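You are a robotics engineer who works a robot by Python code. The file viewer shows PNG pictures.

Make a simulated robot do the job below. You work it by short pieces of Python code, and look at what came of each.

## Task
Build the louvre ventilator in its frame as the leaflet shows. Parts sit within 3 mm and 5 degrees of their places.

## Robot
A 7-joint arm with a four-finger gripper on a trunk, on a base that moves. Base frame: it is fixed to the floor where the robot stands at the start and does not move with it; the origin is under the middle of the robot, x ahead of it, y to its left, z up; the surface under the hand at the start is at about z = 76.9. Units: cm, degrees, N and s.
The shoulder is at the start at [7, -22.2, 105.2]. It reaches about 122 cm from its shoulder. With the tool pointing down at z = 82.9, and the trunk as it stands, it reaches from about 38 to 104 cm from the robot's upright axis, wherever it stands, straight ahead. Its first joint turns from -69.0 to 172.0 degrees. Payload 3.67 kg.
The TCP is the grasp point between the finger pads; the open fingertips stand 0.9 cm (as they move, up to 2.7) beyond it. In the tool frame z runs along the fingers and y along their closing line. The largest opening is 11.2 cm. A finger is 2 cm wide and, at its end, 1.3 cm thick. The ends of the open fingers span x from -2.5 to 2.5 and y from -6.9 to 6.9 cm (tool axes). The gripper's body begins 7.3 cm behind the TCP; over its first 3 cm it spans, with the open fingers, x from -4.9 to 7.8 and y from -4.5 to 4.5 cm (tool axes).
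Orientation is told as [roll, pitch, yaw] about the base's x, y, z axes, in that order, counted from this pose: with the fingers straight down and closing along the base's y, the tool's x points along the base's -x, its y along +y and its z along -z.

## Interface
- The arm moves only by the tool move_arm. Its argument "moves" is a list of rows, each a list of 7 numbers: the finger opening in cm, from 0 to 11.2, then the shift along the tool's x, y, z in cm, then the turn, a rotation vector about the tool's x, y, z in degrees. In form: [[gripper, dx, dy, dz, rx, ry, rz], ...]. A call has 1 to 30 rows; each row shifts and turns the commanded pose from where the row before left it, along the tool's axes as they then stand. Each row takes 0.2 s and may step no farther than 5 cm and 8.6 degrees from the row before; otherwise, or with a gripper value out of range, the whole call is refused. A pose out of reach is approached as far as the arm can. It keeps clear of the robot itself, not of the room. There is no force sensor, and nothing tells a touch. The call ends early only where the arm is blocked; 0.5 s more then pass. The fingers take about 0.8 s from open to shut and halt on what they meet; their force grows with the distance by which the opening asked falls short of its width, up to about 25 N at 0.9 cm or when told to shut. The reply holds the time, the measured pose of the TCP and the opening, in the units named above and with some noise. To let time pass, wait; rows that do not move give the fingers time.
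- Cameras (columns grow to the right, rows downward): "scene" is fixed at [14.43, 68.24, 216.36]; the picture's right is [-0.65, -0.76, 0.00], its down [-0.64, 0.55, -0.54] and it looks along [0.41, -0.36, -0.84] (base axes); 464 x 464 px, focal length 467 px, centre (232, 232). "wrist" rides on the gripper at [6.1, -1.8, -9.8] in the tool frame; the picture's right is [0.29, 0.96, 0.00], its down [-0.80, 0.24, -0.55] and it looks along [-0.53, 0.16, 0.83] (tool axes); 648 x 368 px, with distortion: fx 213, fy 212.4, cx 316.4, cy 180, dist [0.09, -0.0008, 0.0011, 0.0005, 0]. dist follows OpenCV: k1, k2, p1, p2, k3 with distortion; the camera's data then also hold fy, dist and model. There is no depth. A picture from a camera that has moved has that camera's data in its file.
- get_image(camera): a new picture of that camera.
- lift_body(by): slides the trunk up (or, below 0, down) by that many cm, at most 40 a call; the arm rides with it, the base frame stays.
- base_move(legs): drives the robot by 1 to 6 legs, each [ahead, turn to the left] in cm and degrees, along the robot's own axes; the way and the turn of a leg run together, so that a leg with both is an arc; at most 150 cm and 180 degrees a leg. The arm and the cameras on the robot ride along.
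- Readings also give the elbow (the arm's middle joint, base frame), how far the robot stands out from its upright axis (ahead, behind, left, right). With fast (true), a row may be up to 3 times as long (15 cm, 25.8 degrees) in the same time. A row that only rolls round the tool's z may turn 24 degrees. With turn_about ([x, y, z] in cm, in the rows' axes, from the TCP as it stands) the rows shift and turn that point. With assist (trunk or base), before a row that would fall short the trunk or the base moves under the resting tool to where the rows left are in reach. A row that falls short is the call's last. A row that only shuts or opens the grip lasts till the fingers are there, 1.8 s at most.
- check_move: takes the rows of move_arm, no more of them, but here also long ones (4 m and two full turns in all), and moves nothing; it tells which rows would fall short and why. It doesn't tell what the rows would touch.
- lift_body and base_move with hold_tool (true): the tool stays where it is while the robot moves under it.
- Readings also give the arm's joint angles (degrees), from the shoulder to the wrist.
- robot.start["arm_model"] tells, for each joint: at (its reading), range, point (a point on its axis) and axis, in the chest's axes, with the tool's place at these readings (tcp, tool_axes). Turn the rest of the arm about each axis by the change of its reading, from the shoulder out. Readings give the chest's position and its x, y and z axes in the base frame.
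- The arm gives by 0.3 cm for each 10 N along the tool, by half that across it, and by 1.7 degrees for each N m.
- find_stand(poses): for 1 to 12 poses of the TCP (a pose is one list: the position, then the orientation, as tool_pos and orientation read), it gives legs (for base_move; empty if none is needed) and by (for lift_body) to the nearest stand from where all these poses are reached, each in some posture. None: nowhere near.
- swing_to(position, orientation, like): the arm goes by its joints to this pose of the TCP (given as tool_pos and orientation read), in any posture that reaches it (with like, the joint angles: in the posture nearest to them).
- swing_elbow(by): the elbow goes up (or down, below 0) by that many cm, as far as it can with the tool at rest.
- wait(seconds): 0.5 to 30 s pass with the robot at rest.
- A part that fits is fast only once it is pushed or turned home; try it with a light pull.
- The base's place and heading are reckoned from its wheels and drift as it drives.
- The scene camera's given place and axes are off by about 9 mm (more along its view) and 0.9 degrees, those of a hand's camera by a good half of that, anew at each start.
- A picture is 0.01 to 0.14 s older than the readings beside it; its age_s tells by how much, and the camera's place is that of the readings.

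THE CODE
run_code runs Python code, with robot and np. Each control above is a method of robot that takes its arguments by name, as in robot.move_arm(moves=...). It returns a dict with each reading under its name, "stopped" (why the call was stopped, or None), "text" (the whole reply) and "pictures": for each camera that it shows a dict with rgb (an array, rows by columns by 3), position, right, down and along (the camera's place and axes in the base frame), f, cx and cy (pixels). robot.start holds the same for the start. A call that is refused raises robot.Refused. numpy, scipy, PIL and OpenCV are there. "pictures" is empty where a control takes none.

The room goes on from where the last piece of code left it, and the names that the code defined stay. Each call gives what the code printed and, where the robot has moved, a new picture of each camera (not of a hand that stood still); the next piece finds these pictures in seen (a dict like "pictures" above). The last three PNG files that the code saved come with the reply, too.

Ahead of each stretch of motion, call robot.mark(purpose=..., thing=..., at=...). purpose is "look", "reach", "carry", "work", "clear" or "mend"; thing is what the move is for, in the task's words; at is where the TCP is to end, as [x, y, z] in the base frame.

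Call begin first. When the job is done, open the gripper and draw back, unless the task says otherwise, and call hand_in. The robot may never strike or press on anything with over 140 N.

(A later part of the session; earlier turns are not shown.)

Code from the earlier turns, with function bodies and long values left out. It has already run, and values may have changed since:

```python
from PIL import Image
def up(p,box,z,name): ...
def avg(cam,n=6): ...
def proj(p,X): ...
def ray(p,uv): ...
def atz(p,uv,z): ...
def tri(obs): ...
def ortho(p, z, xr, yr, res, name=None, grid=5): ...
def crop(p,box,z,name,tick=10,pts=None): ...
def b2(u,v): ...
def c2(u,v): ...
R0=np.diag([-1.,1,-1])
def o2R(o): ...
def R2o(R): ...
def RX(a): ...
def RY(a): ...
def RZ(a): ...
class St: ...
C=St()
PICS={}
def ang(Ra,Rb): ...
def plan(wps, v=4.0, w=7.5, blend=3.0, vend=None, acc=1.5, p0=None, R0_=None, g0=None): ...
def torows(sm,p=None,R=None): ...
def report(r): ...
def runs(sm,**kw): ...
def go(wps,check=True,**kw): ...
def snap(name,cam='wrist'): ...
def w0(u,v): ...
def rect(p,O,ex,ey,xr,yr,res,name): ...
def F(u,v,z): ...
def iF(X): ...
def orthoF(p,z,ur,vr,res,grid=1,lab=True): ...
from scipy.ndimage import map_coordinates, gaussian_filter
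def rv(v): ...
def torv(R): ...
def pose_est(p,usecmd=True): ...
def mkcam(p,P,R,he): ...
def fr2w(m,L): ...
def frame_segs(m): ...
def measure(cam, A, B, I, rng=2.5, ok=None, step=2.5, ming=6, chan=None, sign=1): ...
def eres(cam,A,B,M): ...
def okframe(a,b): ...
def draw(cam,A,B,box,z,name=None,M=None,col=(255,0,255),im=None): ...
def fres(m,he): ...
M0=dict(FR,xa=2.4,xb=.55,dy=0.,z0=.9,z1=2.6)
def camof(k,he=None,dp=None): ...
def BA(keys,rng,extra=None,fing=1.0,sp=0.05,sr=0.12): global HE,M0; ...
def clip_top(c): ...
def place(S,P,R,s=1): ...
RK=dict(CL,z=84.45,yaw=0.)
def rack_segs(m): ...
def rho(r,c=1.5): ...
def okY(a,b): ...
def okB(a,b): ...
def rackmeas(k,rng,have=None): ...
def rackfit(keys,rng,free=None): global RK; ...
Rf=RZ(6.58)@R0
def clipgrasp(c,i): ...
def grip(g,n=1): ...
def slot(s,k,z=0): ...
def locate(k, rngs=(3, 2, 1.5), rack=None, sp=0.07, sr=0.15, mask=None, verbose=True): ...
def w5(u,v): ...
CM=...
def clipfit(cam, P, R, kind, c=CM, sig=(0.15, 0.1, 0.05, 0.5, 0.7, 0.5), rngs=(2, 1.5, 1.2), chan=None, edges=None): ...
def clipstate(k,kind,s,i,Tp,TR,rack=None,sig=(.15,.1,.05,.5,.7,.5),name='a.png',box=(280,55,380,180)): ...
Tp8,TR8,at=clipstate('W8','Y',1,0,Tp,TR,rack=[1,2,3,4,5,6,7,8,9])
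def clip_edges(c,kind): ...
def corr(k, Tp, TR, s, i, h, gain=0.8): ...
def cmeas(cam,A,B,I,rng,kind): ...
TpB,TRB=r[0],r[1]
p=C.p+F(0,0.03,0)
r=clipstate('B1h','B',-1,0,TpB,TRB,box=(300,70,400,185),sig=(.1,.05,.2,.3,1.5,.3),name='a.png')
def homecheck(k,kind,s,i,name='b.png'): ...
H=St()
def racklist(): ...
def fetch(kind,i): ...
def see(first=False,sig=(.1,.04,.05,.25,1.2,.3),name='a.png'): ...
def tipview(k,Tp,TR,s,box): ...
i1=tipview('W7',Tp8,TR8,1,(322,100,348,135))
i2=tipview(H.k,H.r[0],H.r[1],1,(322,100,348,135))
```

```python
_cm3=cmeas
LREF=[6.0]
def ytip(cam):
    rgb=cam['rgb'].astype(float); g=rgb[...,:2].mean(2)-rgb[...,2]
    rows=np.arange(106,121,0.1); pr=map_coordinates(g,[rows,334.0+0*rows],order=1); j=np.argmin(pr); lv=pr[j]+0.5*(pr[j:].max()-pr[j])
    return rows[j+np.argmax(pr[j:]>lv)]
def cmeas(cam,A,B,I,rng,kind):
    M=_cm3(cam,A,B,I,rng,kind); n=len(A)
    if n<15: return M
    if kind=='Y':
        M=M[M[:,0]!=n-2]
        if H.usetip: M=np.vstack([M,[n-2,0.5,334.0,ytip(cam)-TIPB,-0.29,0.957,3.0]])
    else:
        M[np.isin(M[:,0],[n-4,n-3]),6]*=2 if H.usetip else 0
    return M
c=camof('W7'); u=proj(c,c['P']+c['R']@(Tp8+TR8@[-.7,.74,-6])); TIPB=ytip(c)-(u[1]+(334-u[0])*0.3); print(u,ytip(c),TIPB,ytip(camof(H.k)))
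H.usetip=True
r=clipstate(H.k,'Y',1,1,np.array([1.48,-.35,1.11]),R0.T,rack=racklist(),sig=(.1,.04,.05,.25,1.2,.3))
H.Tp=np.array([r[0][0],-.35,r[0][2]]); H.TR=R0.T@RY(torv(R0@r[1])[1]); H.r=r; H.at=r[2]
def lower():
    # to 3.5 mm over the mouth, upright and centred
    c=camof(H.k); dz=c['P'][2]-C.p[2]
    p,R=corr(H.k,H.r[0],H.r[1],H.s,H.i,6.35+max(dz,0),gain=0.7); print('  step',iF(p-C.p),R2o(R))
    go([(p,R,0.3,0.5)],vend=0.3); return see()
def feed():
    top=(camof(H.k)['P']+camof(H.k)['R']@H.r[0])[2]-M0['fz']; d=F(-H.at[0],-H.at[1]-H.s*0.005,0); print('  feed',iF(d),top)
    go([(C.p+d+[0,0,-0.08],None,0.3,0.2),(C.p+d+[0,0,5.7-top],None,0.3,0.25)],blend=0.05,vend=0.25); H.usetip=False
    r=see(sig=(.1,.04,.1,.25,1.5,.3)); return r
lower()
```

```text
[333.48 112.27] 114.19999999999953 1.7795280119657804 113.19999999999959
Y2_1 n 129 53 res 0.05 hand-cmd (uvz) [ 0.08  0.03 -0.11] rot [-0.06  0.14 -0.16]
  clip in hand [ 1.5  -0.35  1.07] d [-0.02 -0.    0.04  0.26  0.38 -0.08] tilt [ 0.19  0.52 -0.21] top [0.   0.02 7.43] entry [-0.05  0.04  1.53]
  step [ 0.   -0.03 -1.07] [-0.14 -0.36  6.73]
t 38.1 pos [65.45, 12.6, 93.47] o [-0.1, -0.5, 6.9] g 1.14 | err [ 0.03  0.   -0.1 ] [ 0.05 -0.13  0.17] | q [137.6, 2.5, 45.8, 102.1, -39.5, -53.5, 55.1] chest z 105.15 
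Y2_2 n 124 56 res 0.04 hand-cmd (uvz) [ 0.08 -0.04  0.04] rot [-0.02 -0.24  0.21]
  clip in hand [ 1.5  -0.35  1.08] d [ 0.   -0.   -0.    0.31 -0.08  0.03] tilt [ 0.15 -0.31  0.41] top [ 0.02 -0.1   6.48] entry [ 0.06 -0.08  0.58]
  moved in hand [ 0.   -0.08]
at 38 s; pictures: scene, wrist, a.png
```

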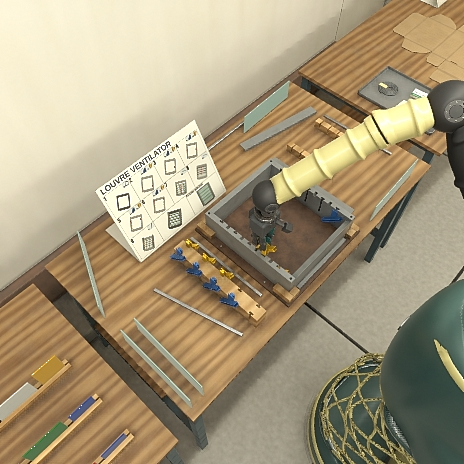

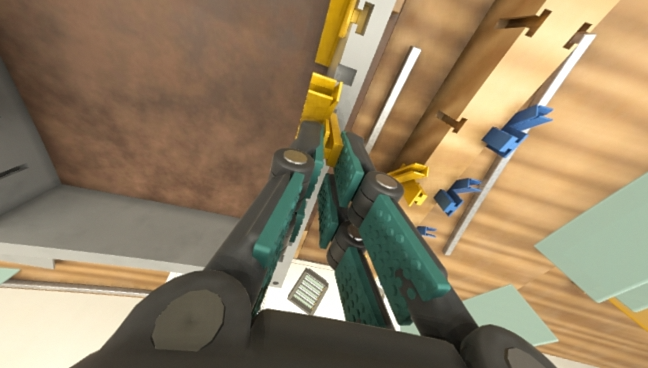

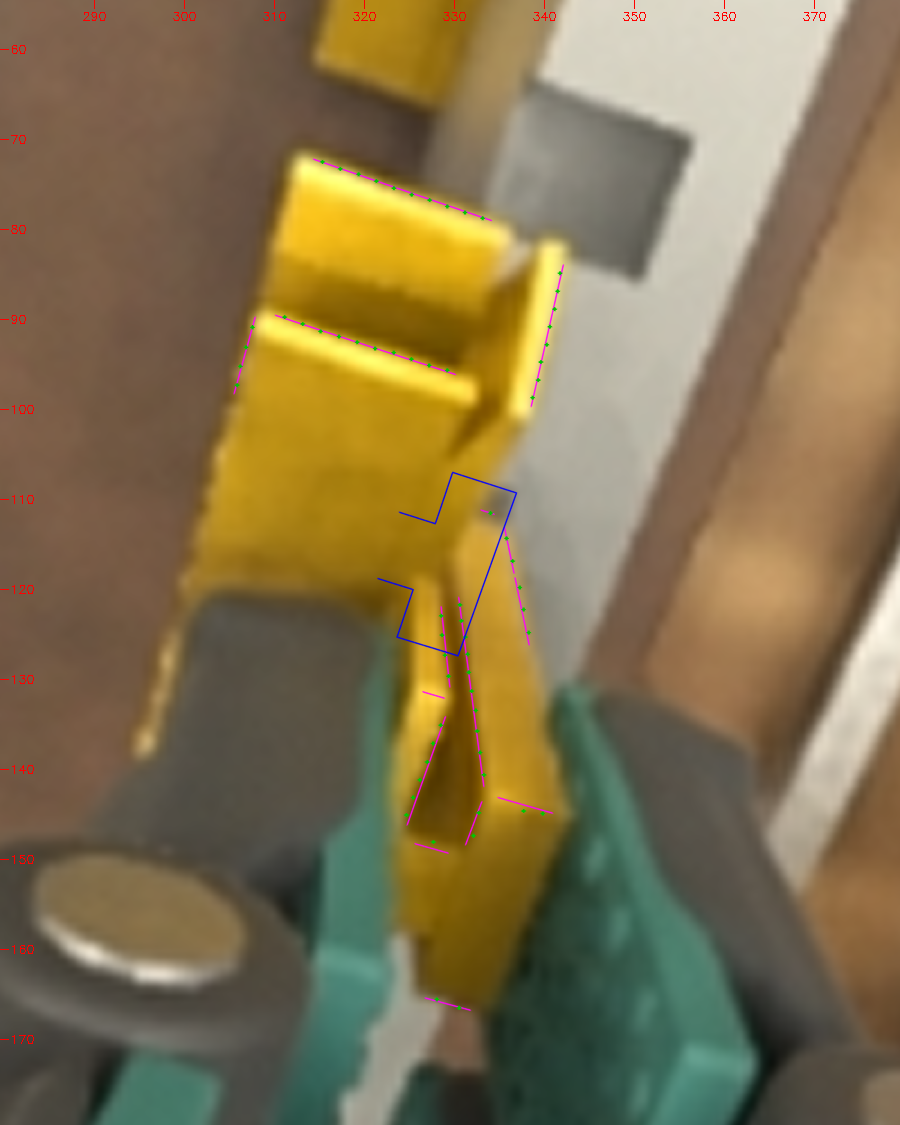

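```python
def toph(): c=camof(H.k); return (c['P']+c['R']@H.r[0])[2]-M0['fz']
def tgt(): return np.array([-0.01,-0.02]) if H.s>0 else np.array([0.01,0.015])
def centre():
    for it in range(3):
        e=tgt()-H.at[:2]
        if np.abs(e).max()<0.045: break
        dz=min(0,max(6.2-toph(),-0.3)); go([(C.p+F(e[0],e[1],dz),None,0.3,0.3)],vend=0.3); see()
def feed():
    e=tgt()-H.at[:2]; d=F(e[0],e[1],0); top=toph(); print('  feed',e,top)
    go([(C.p+d+[0,0,-0.06],None,0.3,0.2),(C.p+d+[0,0,5.7-top],None,0.3,0.25)],blend=0.05,vend=0.25); H.usetip=False
    r=see(sig=(.1,.04,.1,.25,1.5,.3)); return H.moved[0]<0.1 and abs(H.moved[1])<1.2 and toph()<5.85
def finish():
    c=camof(H.k); pitch=abs(torv(RZ(6.5).T@C.R@R0)[1])
    top=iF(c['P']+c['R']@H.r[0]-slot(H.s,H.i)); p=C.p+F(*(0.6*(tgt()-top[:2])),0); p[2]=88.98+2.5*np.radians(pitch)
    go([(p,None,0.3,1.2)]); see(sig=(.1,.04,.2,.25,1.5,.3)); assert H.moved[0]<0.25
    robot.mark(purpose='clear',thing=H.nm,at=[float(x) for x in C.p]); grip(2.0)
    homecheck(H.tag+'z',H.kind,H.s,H.i); H.usetip=True
centre()
ok=feed(); print(ok)
if ok: finish()
```

```text
t 38.5 pos [65.42, 12.65, 93.23] o [-0.1, -0.5, 6.9] g 1.14 | err [ 0.07  0.   -0.05] [ 0.05 -0.13  0.17] | q [137.5, 2.4, 45.6, 102.2, -39.6, -53.1, 55.2] chest z 105.15 
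Y2_3 n 119 33 res 0.04 hand-cmd (uvz) [ 0.08 -0.06  0.07] rot [-0.01 -0.24  0.2 ]
  clip in hand [ 1.5  -0.35  1.08] d [ 0.   -0.   -0.    0.34 -0.15  0.07] tilt [ 0.2  -0.37  0.44] top [-0.04 -0.05  6.23] entry [ 0.   -0.03  0.33]
  moved in hand [ 0.   -0.15]
  feed [-0.01  0.01] 6.230534034036012
t 39.4 pos [65.33, 12.58, 92.81] o [-0.1, -0.5, 6.9] g 1.14 | err [-0.01 -0.08  0.06] [ 0.05 -0.13  0.17] | q [137.2, 2.2, 45.4, 102.4, -39.7, -52.6, 55.3] chest z 105.15 
Y2_4 n 121 67 res 0.05 hand-cmd (uvz) [ 0.06 -0.09  0.04] rot [ 0.02 -0.22  0.19]
  clip in hand [ 1.49 -0.35  1.09] d [ 0.01 -0.   -0.02  0.15  0.31 -0.01] tilt [0.03 0.11 0.36] top [-0.06 -0.07  5.66] entry [-0.07 -0.07  0.  ]
  moved in hand [0.02 0.31]
True
t 40.6 pos [65.38, 12.69, 89.03] o [-0.2, -0.6, 6.9] g 1.14 | err [ 0.01 -0.    0.03] [-0.04 -0.24  0.17] | q [135.1, 0.8, 43.9, 103.0, -41.6, -49.4, 56.7] chest z 105.14 
Y2_5 n 107 94 res 0.06 hand-cmd (uvz) [ 0.03 -0.04 -0.05] rot [-0.14 -0.19  0.2 ]
  clip in hand [ 1.5  -0.35  1.06] d [ 0.   -0.    0.01  0.1   0.77 -0.07] tilt [-0.18  0.61  0.3 ] top [-0.07  0.    1.84] entry [-0.09 -0.01  0.  ]
  moved in hand [0.01 0.77]
t 41.3 pos [65.34, 12.63, 89.09] o [-0.1, -0.6, 6.9] g 2.02 | err [-0.03 -0.06  0.09] [ 0.06 -0.23  0.17] | q [135.1, 0.9, 43.9, 103.0, -41.5, -49.4, 56.7] chest z 105.14 
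  seated: top [ 0.01 -0.04 -1.02] n 30
at 41 s; pictures: scene, wrist, a.png, b.png
```

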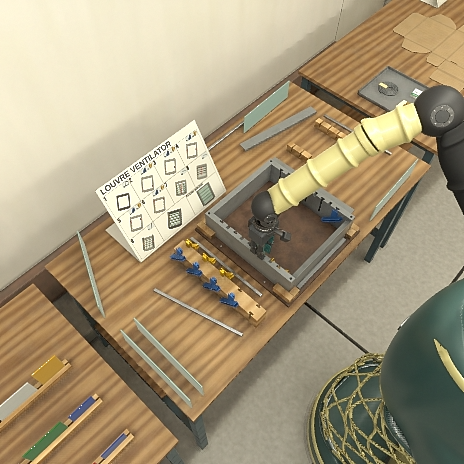

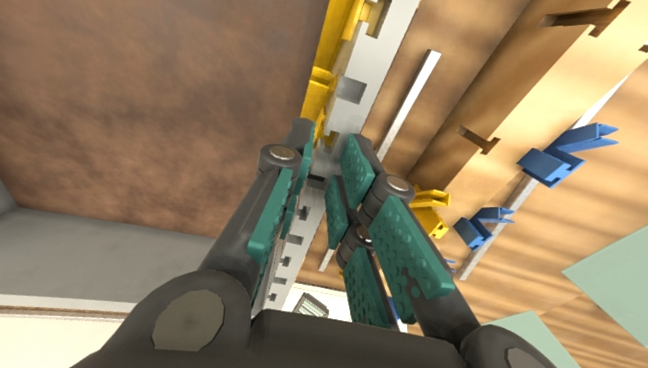

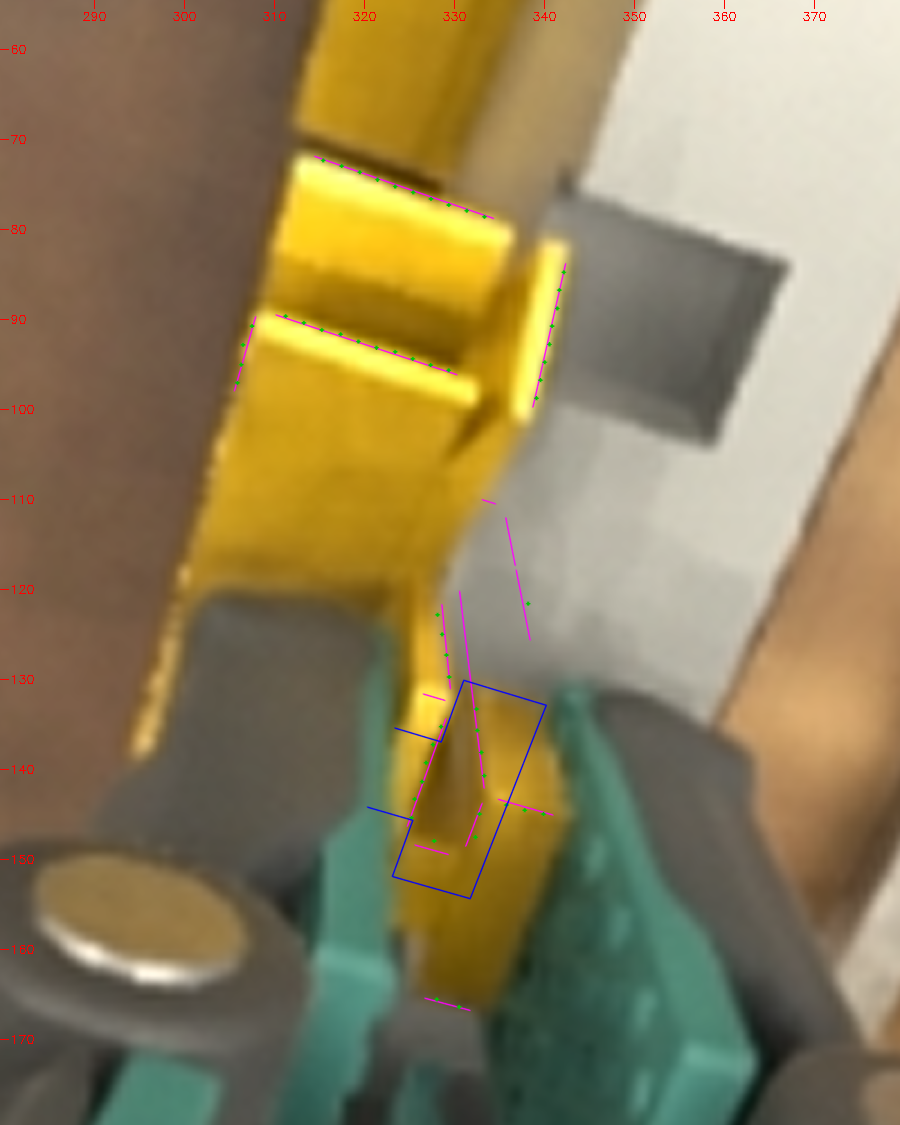

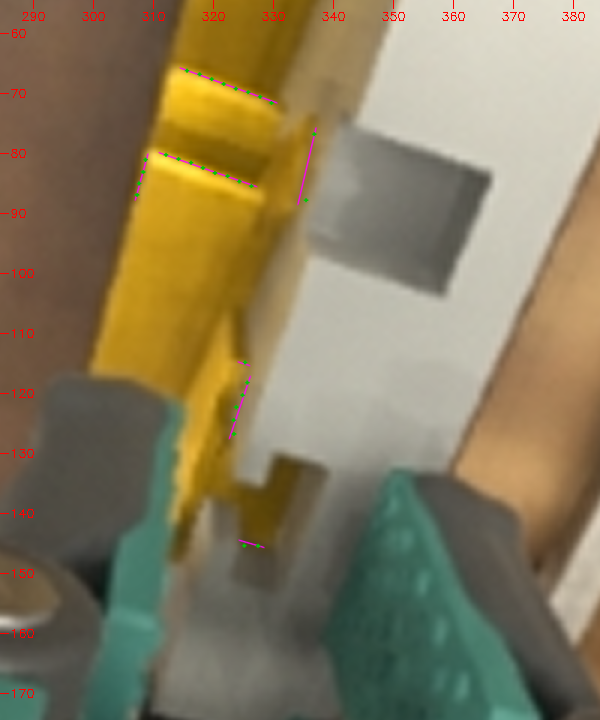

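```python
def lower():
    c=camof(H.k); dz=c['P'][2]-C.p[2]; tl=iF(torv(c['R']@H.r[1]@RZ(6.5+M0['fyaw']).T))
    if abs(tl[1])>1.3: p,R=corr(H.k,H.r[0],H.r[1],H.s,H.i,6.45+max(dz,0),gain=0.7)
    else: e=tgt()-H.at[:2]; p=C.p+F(e[0],e[1],6.35+max(dz,0)-toph()); R=C.R
    print('  step',iF(p-C.p),R2o(R)); go([(p,R,0.3,0.5)],vend=0.3); return see()
fetch('B',1)
Image.open('a.png').save('c.png')
assert np.abs(H.at[:2]).max()<0.4
lower()
```

```text
t 43.9 pos [61.98, 29.04, 85.35] o [0.1, 0.0, 6.8] g 2.44 | err [0.04 0.05 0.01] [0.1  0.01 0.22] | q [130.8, -14.3, 48.8, 91.5, -37.0, -50.3, 62.6] chest z 105.18 
B2a n 53 18 res 0.03 hand-cmd (uvz) [0.02 0.1  0.03] rot [ 0.08 -0.1   0.26]
  before grip [1.49 0.22 1.08]
t 44.9 pos [61.86, 28.97, 85.36] o [-0.1, -0.1, 6.9] g 1.08 | err [-0.08 -0.02  0.02] [-0.09 -0.11  0.32] | q [130.8, -14.4, 48.7, 91.5, -37.0, -50.4, 62.6] chest z 105.18 
t 49.4 pos [68.89, -17.99, 94.56] o [0.0, -0.1, 6.8] g 1.08 | err [-0.04 -0.14 -0.05] [ 0.01 -0.1   0.22] | q [142.7, 29.3, 32.2, 110.6, -50.2, -58.0, 38.8] chest z 105.18 
B2_1 n 144 0 res 0.06 hand-cmd (uvz) [-0.03 -0.04 -0.02] rot [ 0.02 -0.13  0.21]
  clip in hand [1.56 0.35 1.03] d [-0.07  0.    0.04 -0.81 -1.34 -0.18] tilt [-0.79 -1.47  0.06] top [-0.15 -0.03  7.52] entry [-0.   -0.11  1.62]
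B2_1 n 144 0 res 0.06 hand-cmd (uvz) [-0.03 -0.04 -0.02] rot [ 0.02 -0.13  0.21]
  clip in hand [1.56 0.35 1.03] d [-0.    0.    0.04 -0.81 -0.03 -0.18] tilt [-0.78 -1.5   0.04] top [-0.15 -0.03  7.52] entry [-0.   -0.11  1.62]
  moved in hand [ 0.04 -0.  ]
  step [ 0.13  0.06 -1.1 ] [0.55 1.05 6.56]
t 50.3 pos [69.11, -17.7, 94.18] o [0.4, 0.9, 6.4] g 1.13 | err [0.06 0.08 0.67] [-0.13 -0.17 -0.16] | q [141.9, 29.0, 32.2, 109.8, -49.3, -58.4, 38.5] chest z 105.22 
B2_2 n 144 0 res 0.05 hand-cmd (uvz) [-0.05 -0.07  0.58] rot [-0.19 -0.31 -0.28]
  clip in hand [1.6  0.35 1.07] d [-0.04 -0.    0.01 -0.58 -1.74 -0.48] tilt [-0.22 -2.36 -0.77] top [-0.1   0.01  7.02] entry [ 0.15 -0.01  1.12]
  moved in hand [ 0.04 -1.74]
at 50 s; pictures: scene, wrist, c.png, a.png
```

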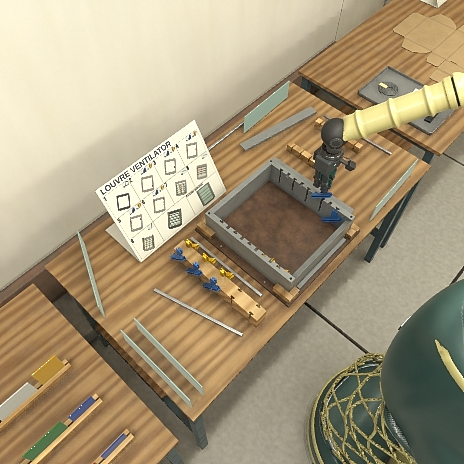

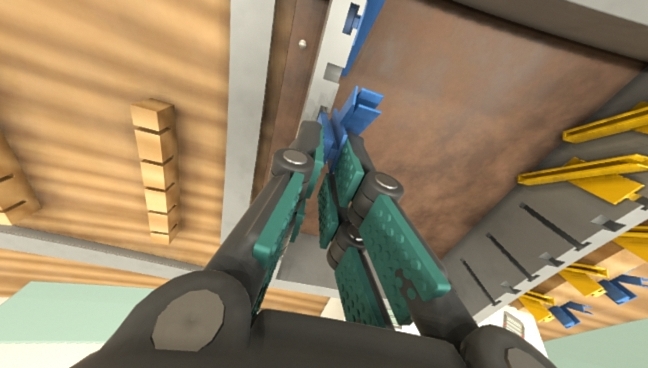

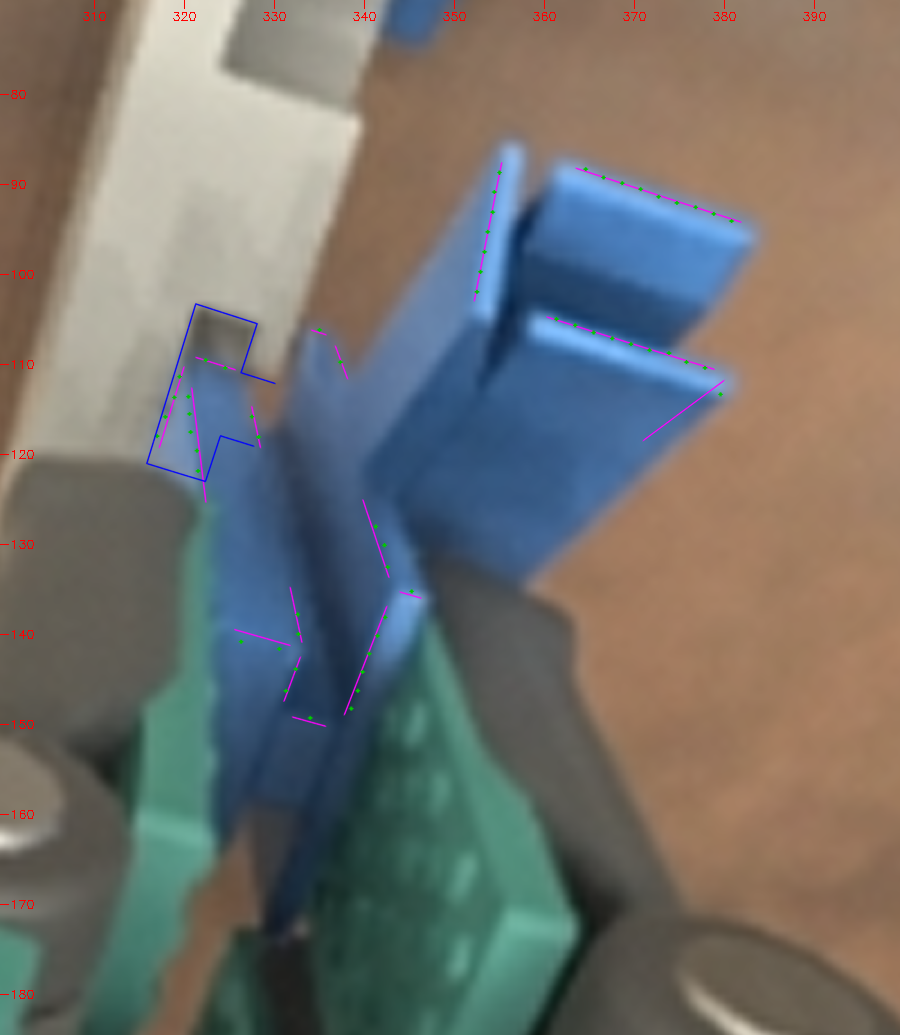

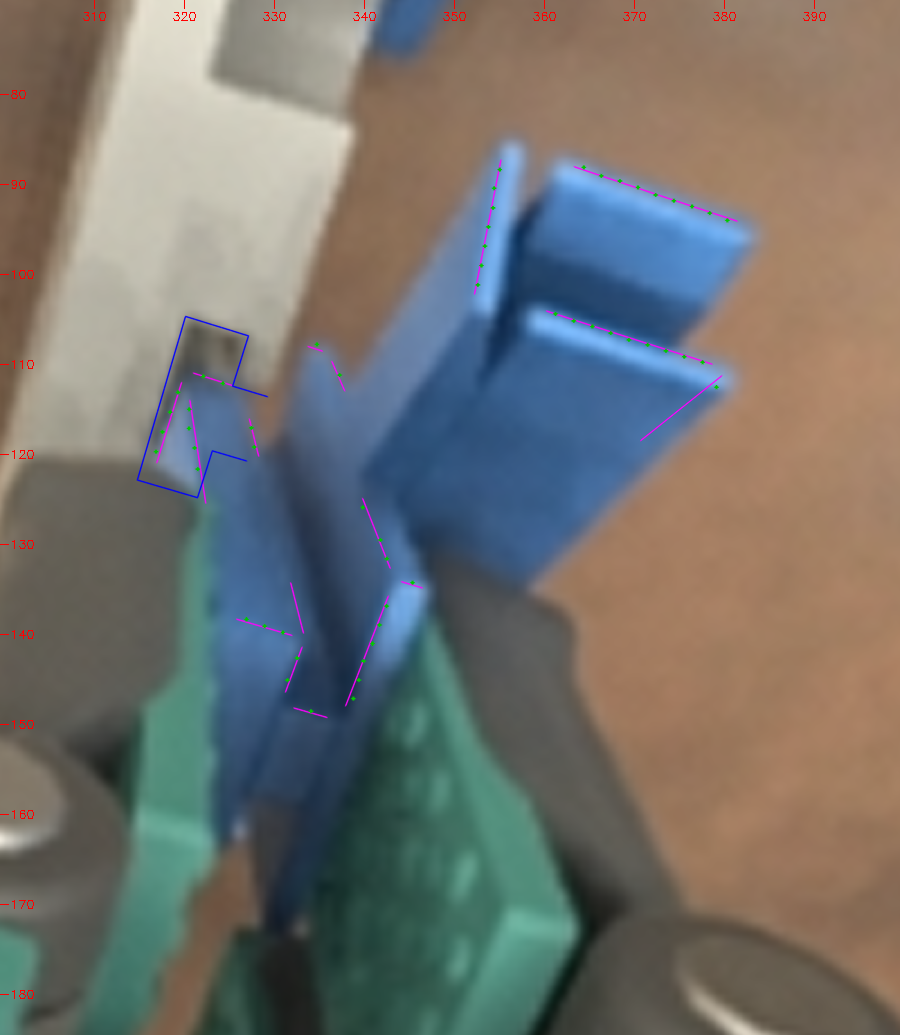

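```python
H.Tp=np.array([H.r[0][0],0.35,H.r[0][2]]); H.TR=R0.T@RY(torv(R0@H.r[1])[1])
c=camof(H.k); pc=C.p.copy(); Rc=C.R.copy()
# new command: hand pose that stands the clip upright, tip 2 mm inward, top 6.55 up
Rh=RZ(6.56)@H.TR.T; Ph=slot(-1,1,6.55)+F(0,0.2,0)-Rh@H.Tp; print(iF(Ph-C.p),R2o(Rh))
robot.mark(purpose='mend',thing=H.nm,at=[float(x) for x in Ph])
go([(C.p+[0,0,0.85],None,0.3,0.6),(Ph+[0,0,0.8],Rh,0.3,0.4),(Ph,Rh,0.3,0.4)],blend=0.15,w=2,vend=0.3)
see()
```

```text
[0.09 0.13 0.05] [0.   3.1  6.56]
t 51.7 pos [69.21, -17.51, 93.55] o [0.0, 3.1, 6.8] g 1.13 | err [ 0.08  0.13 -0.01] [ 0.   -0.    0.24] | q [140.9, 28.3, 32.3, 108.7, -48.1, -60.0, 37.2] chest z 105.16 
B2_3 n 150 0 res 0.06 hand-cmd (uvz) [-0.    0.03  0.04] rot [-0.12 -0.07  0.2 ]
  clip in hand [1.62 0.35 1.06] d [-0.02  0.    0.01 -0.43 -0.67 -0.4 ] tilt [-0.55 -0.74 -0.2 ] top [-0.02  0.22  6.59] entry [0.05 0.17 0.69]
  moved in hand [ 0.02 -0.67]
at 52 s; pictures: scene, wrist, a.png
```

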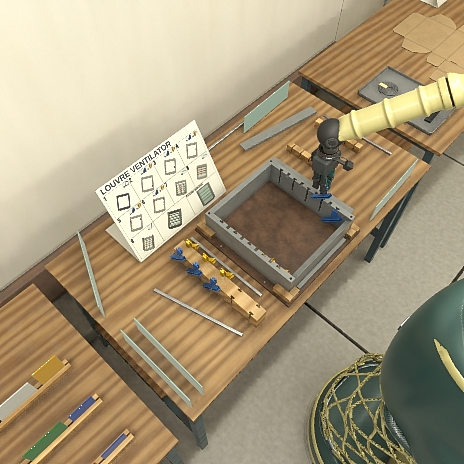

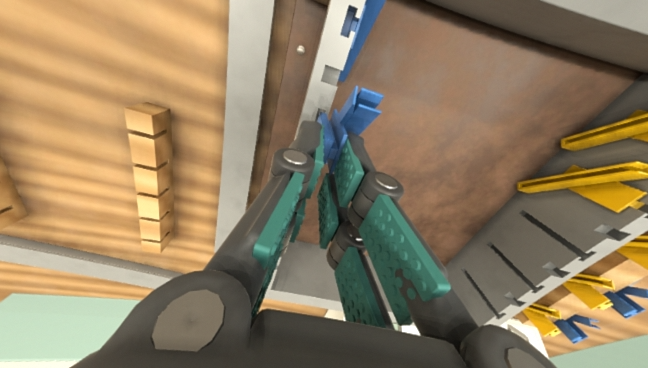

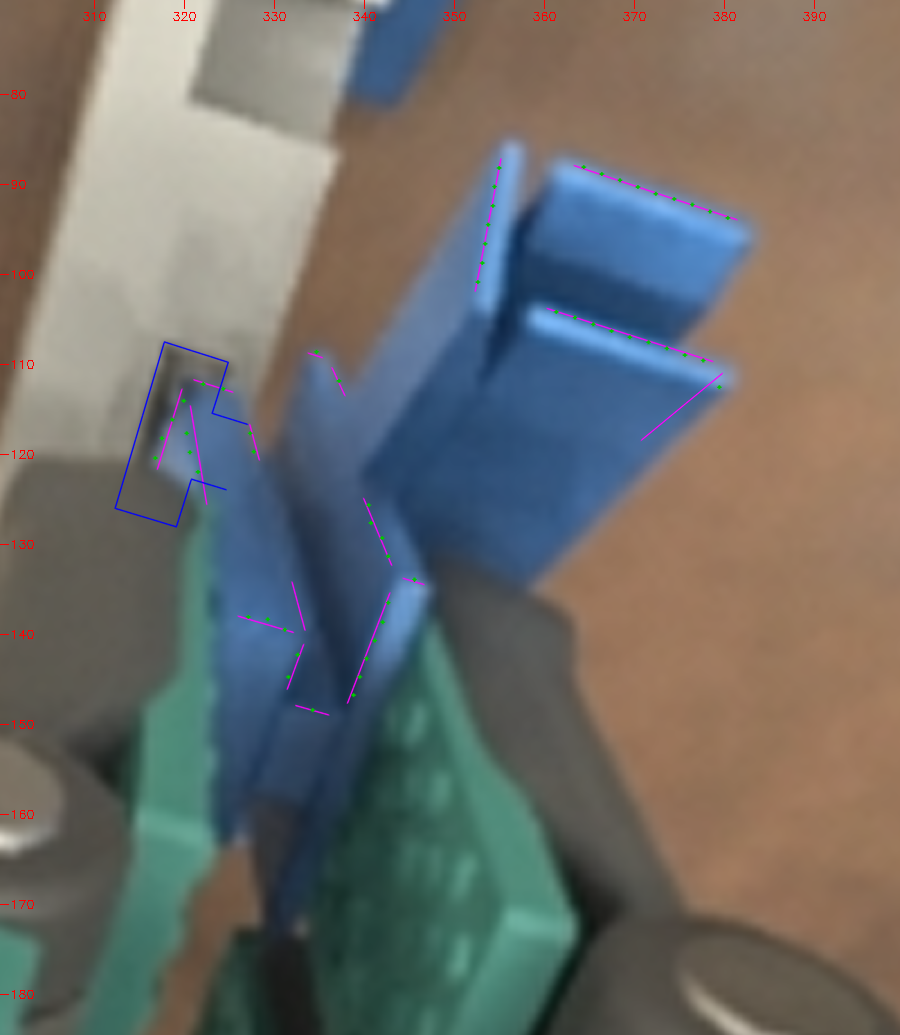

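```python
H.Tp=np.array([H.r[0][0],0.35,H.r[0][2]]); H.TR=R0.T@RY(torv(R0@H.r[1])[1])
robot.mark(purpose='carry',thing=H.nm,at=[float(C.p[0]),float(C.p[1]),89.1])
centre()
ok=feed(); print(ok); Image.open('a.png').save('c.png')
if ok: finish()
```

```text
t 52.3 pos [69.09, -17.79, 93.26] o [0.1, 3.0, 7.0] g 1.12 | err [-0.01  0.01  0.  ] [ 0.11 -0.09  0.43] | q [140.8, 28.5, 32.2, 108.8, -48.2, -59.6, 37.1] chest z 105.16 
B2_4 n 136 0 res 0.05 hand-cmd (uvz) [0.08 0.01 0.03] rot [ 0.03 -0.07  0.22]
  clip in hand [1.63 0.35 1.06] d [-0.    0.    0.   -0.29 -0.14 -0.22] tilt [-0.26 -0.88 -0.  ] top [0.01 0.05 6.29] entry [0.1  0.02 0.39]
  moved in hand [ 0.   -0.14]
t 52.9 pos [69.05, -17.87, 93.21] o [0.0, 3.1, 6.8] g 1.12 | err [ 0.04 -0.06  0.04] [ 0.   -0.    0.24] | q [140.8, 28.4, 32.1, 108.9, -48.2, -59.6, 37.2] chest z 105.16 
B2_5 n 142 0 res 0.07 hand-cmd (uvz) [0.07 0.02 0.06] rot [-0.1  -0.1   0.19]
  clip in hand [1.62 0.35 1.06] d [-0.    0.   -0.   -0.2  -0.11 -0.13] tilt [-0.29 -0.88  0.07] top [-0.09  0.05  6.22] entry [0.   0.02 0.32]
  moved in hand [ 0.   -0.11]
  feed [ 0.01 -0.01] 6.223648061321725
t 53.9 pos [69.04, -17.85, 92.6] o [0.1, 3.1, 6.8] g 1.12 | err [ 0.02 -0.03 -0.04] [0.1  0.01 0.23] | q [140.2, 28.7, 32.3, 109.0, -48.8, -59.3, 37.6] chest z 105.18 
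B2_6 n 145 0 res 0.06 hand-cmd (uvz) [0.07 0.   0.  ] rot [-0.01 -0.12  0.15]
  clip in hand [1.63 0.35 1.04] d [-0.01 -0.    0.02 -0.02 -0.4  -0.09] tilt [-0.03 -1.19  0.06] top [-0.08  0.03  5.66] entry [0.03 0.03 0.  ]
  moved in hand [ 0.02 -0.4 ]
True
t 55.0 pos [69.09, -17.76, 89.19] o [0.0, 3.3, 6.8] g 1.12 | err [0.02 0.06 0.07] [-0.02  0.19  0.24] | q [137.8, 28.0, 31.3, 109.5, -50.7, -56.3, 38.6] chest z 105.18 
B2_7 n 84 0 res 0.06 hand-cmd (uvz) [ 0.07 -0.01  0.04] rot [0.04 0.02 0.12]
  clip in hand [1.63 0.34 1.03] d [-0.01 -0.01  0.03 -0.03 -0.33 -0.17] tilt [ 0.02 -0.98 -0.05] top [-0.03 -0.    2.19] entry [ 0. -0.  0.]
  moved in hand [ 0.03 -0.33]
t 55.8 pos [69.04, -17.79, 89.23] o [0.1, 3.1, 6.8] g 2.02 | err [-0.03  0.03  0.11] [0.1  0.01 0.23] | q [137.9, 28.0, 31.2, 109.6, -50.7, -56.2, 38.7] chest z 105.18 
  seated: top [-0.03  0.04 -0.84] n 22
at 56 s; pictures: scene, wrist, c.png, a.png, b.png
```

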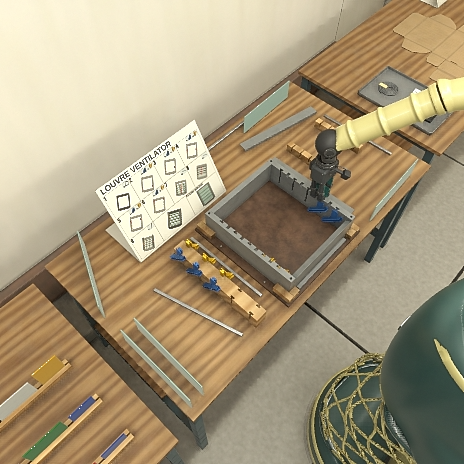

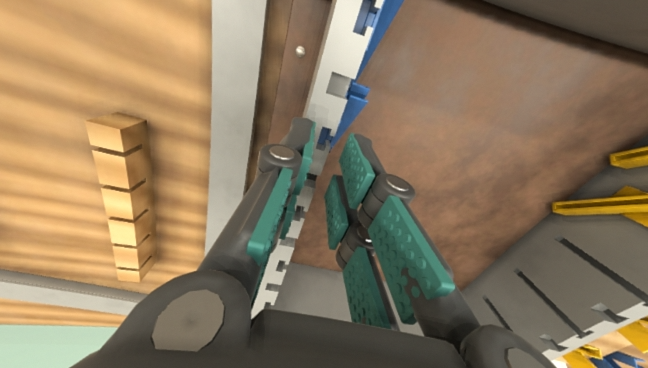

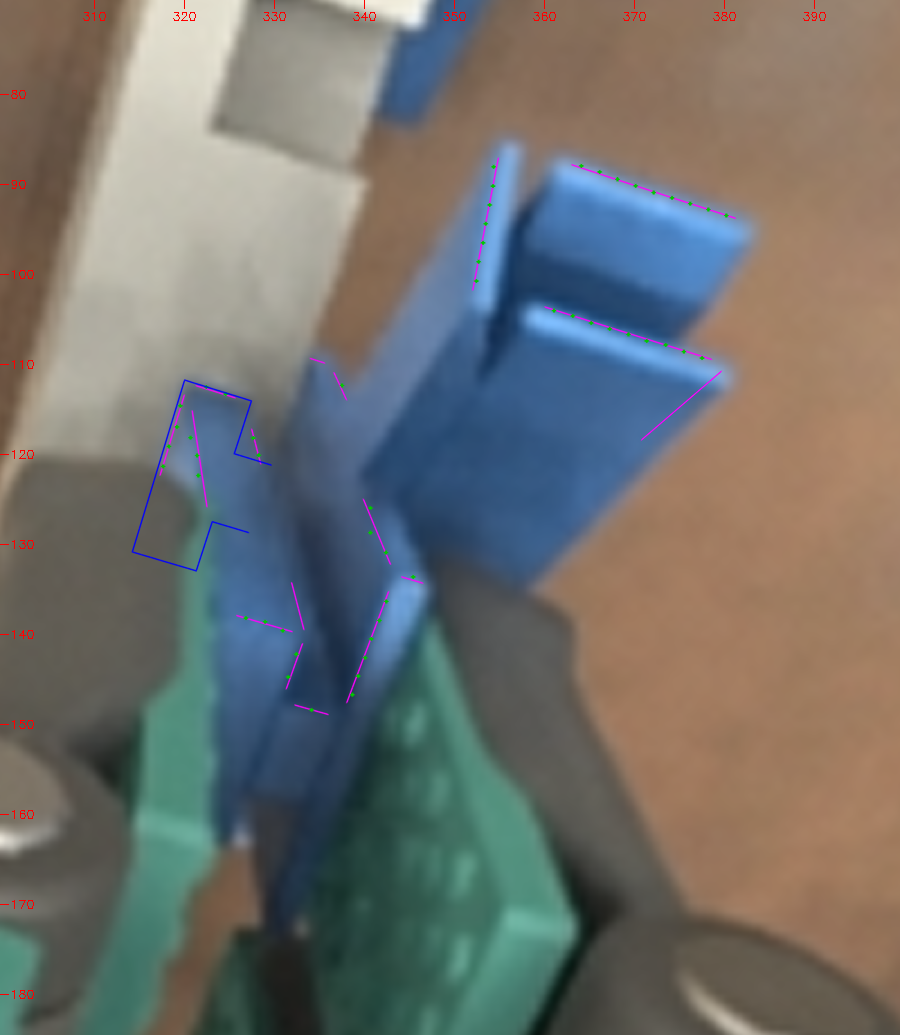

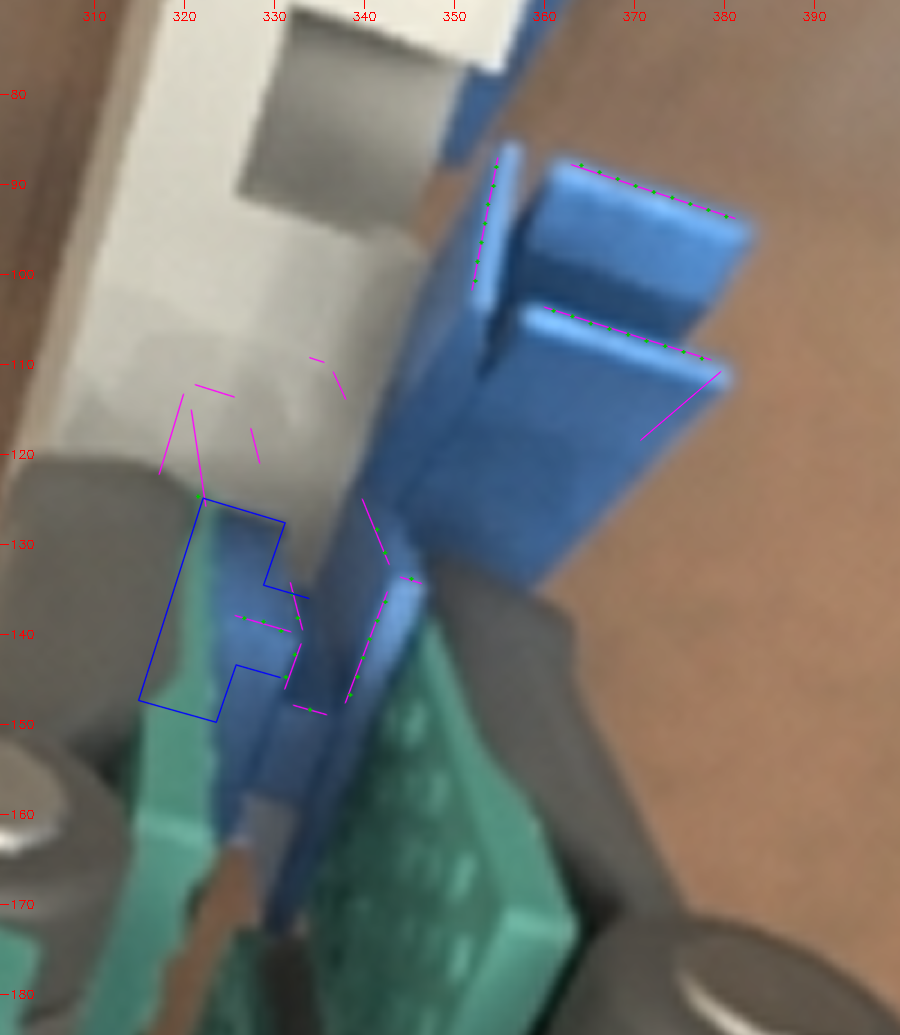

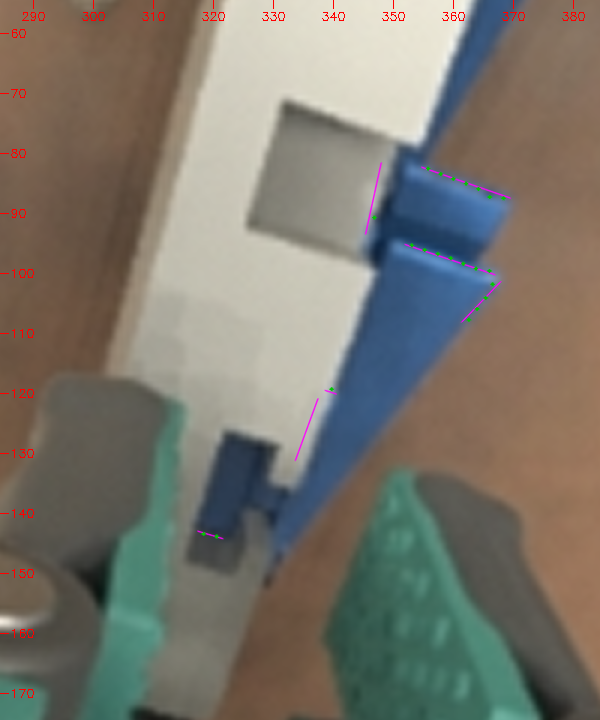

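```python
def fetch(kind,i):
    s=1 if kind=='Y' else -1; nm=('yellow' if s>0 else 'blue')+' clip %d'%(i+1); H.nm=nm; H.kind=kind; H.s=s; H.i=i; H.tag=kind+str(i+1); H.n=0; H.usetip=True
    pg=clipgrasp(kind,i)+F(-0.03,0.0 if s>0 else -0.06,-0.03); robot.mark(purpose='reach',thing=nm,at=[float(x) for x in pg]); p0=C.p.copy()
    go([(p0+[0,0,3],None,2.4,2.5),([pg[0],pg[1],92],Rf,2.4,4.8),(pg+[0,0,3],Rf,2.4,2.2),(pg,Rf,2.4,1.2)],blend=2.5,vend=0.4)
    k=H.tag+'a'; snap(k); H.gone.append(i+(0 if s>0 else 5)); locate(k,rack=racklist()); c=camof(k)
    O=F(RK[kind+'u%d'%i],RK[kind+'v%d'%i],RK['z']); H.Tp=c['R'].T@(O-c['P']); print('  before grip',H.Tp)
    assert abs(H.Tp[1]+s*0.33)<0.25 and abs(H.Tp[0]-1.5)<0.35
    H.Tp[1]=-s*0.35; H.TR=R0.T@RY(0.3 if s>0 else -0.8)
    r=grip(0.3); assert 1.0<r['gripper_width']<1.25
    ph=slot(s,i)+F(H.Tp[0]-0.05,s*(0.34-0.35),0); ph[2]=M0['fz']+6.75+H.Tp[2]; inw=F(0,-s*0.35,0)
    robot.mark(purpose='carry',thing=nm,at=[float(ph[0]),float(ph[1]),89.0]); p0=C.p.copy(); q=ph+inw; q[2]=97.8
    go([(p0+[0,0,4.2],Rf,0.3,1.8),([p0[0],p0[1],97.8],Rf,0.3,3.5),(q,Rf,0.3,4.5),(ph+inw*.5+[0,0,1.4],Rf,0.3,1.4),(ph,Rf,0.3,0.7)],blend=3,vend=0.35,acc=1.2)
    return see(first=True)
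def lower():
    c=camof(H.k); tl=iF(torv(c['R']@H.r[1]@RZ(6.5+M0['fyaw']).T)); assert abs(c['P'][2]-C.p[2])<0.22
    if abs(tl[1])>1.6: p,R=corr(H.k,H.r[0],H.r[1],H.s,H.i,6.35,gain=0.7)
    else: e=tgt()-H.at[:2]; p=C.p+F(e[0],e[1],6.3-toph()); R=C.R
    print('  step',iF(p-C.p),R2o(R)); go([(p,R,0.3,0.35)],vend=0.3); return see()
def doclip(kind,i):
    fetch(kind,i); Image.open('a.png').save('c.png')
    assert abs(H.at[0])<0.4 and 0.1<-H.s*H.at[1]<0.7
    lower(); assert abs(H.moved[1])<1; centre()
    ok=feed(); print(ok)
    if ok: finish()
doclip('Y',2)
```

```text
t 59.6 pos [70.05, 25.88, 85.32] o [0.2, 0.1, 6.6] g 2.32 | err [-0.11 -0.09 -0.02] [0.19 0.12 0.02] | q [125.4, -10.7, 47.2, 83.7, -39.4, -55.5, 56.6] chest z 105.04 
Y3a n 127 54 res 0.06 hand-cmd (uvz) [ 0.04  0.02 -0.  ] rot [-0.06  0.1   0.12]
  before grip [ 1.51 -0.33  1.05]
t 60.6 pos [70.16, 25.98, 85.4] o [0.2, 0.0, 6.6] g 1.13 | err [0.   0.01 0.06] [0.2  0.02 0.02] | q [125.5, -10.8, 47.1, 83.7, -39.4, -55.4, 56.7] chest z 105.04 
t 63.9 pos [71.51, 12.98, 93.75] o [0.1, 0.0, 6.6] g 1.13 | err [-0.15 -0.01 -0.08] [0.1  0.01 0.02] | q [132.6, 2.5, 46.4, 92.8, -40.3, -58.7, 51.3] chest z 105.09 
Y3_1 n 113 55 res 0.05 hand-cmd (uvz) [-0.03  0.07 -0.02] rot [-0.03 -0.04  0.1 ]
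  clip in hand [ 1.46 -0.35  1.02] d [ 0.05  0.    0.03  0.24  0.03 -0.2 ] tilt [ 0.21  0.3  -0.07] top [-0.03 -0.3   6.75] entry [-0.06 -0.27  0.85]
Y3_1 n 113 55 res 0.05 hand-cmd (uvz) [-0.03  0.07 -0.02] rot [-0.03 -0.04  0.1 ]
  clip in hand [ 1.46 -0.35  1.02] d [ 0.    0.    0.03  0.24  0.   -0.2 ] tilt [ 0.21  0.3  -0.08] top [-0.03 -0.3   6.75] entry [-0.06 -0.27  0.85]
  moved in hand [0.03 0.  ]
  step [ 0.05  0.25 -0.45] [0.   0.   6.58]
t 64.7 pos [71.62, 13.22, 93.43] o [0.1, 0.0, 6.6] g 1.13 | err [-0.05 -0.02  0.05] [0.1  0.01 0.02] | q [132.4, 2.1, 46.3, 92.7, -40.3, -58.4, 51.4] chest z 105.09 
Y3_2 n 110 45 res 0.05 hand-cmd (uvz) [-0.02  0.05  0.09] rot [-0.03 -0.05  0.09]
  clip in hand [ 1.46 -0.35  1.03] d [-0.    0.    0.02  0.3  -0.23 -0.14] tilt [ 0.27  0.05 -0.03] top [ 0.03 -0.06  6.4 ] entry [ 0.03 -0.03  0.5 ]
  moved in hand [ 0.02 -0.23]
  feed [-0.04  0.01] 6.4053749267206825
t 65.7 pos [71.59, 13.32, 92.76] o [0.1, 0.0, 6.6] g 1.13 | err [-0.05  0.07  0.09] [0.1  0.01 0.02] | q [132.0, 1.9, 45.9, 92.8, -40.4, -57.8, 51.5] chest z 105.09 
Y3_3 n 112 52 res 0.04 hand-cmd (uvz) [0.02 0.01 0.07] rot [-0.01 -0.05  0.07]
  clip in hand [ 1.45 -0.35  1.04] d [ 0.01  0.    0.01  0.1   0.46 -0.18] tilt [ 0.08  0.74 -0.08] top [ 0.04 -0.09  5.67] entry [-0.03 -0.08  0.  ]
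  moved in hand [0.01 0.46]
True
t 66.8 pos [71.63, 13.33, 89.02] o [0.1, 0.0, 6.6] g 1.13 | err [0.03 0.04 0.04] [0.1  0.01 0.02] | q [130.0, 0.9, 44.6, 93.5, -41.9, -54.8, 52.5] chest z 105.1 
Y3_4 n 103 54 res 0.05 hand-cmd (uvz) [0.04 0.06 0.06] rot [-0.13 -0.05  0.12]
  clip in hand [ 1.45 -0.34  1.05] d [ 0.01  0.01 -0.    0.16  0.76 -0.09] tilt [0.03 1.05 0.04] top [0.03 0.01 1.96] entry [-0.    0.01  0.  ]
  moved in hand [0.01 0.76]
t 67.6 pos [71.62, 13.32, 88.97] o [0.1, 0.0, 6.6] g 2.05 | err [ 0.02  0.03 -0.01] [0.1  0.01 0.02] | q [130.0, 0.9, 44.6, 93.5, -41.9, -54.8, 52.5] chest z 105.1 
  seated: top [ 0.02 -0.03 -1.  ] n 33
at 68 s; pictures: scene, wrist, c.png, a.png, b.png
```

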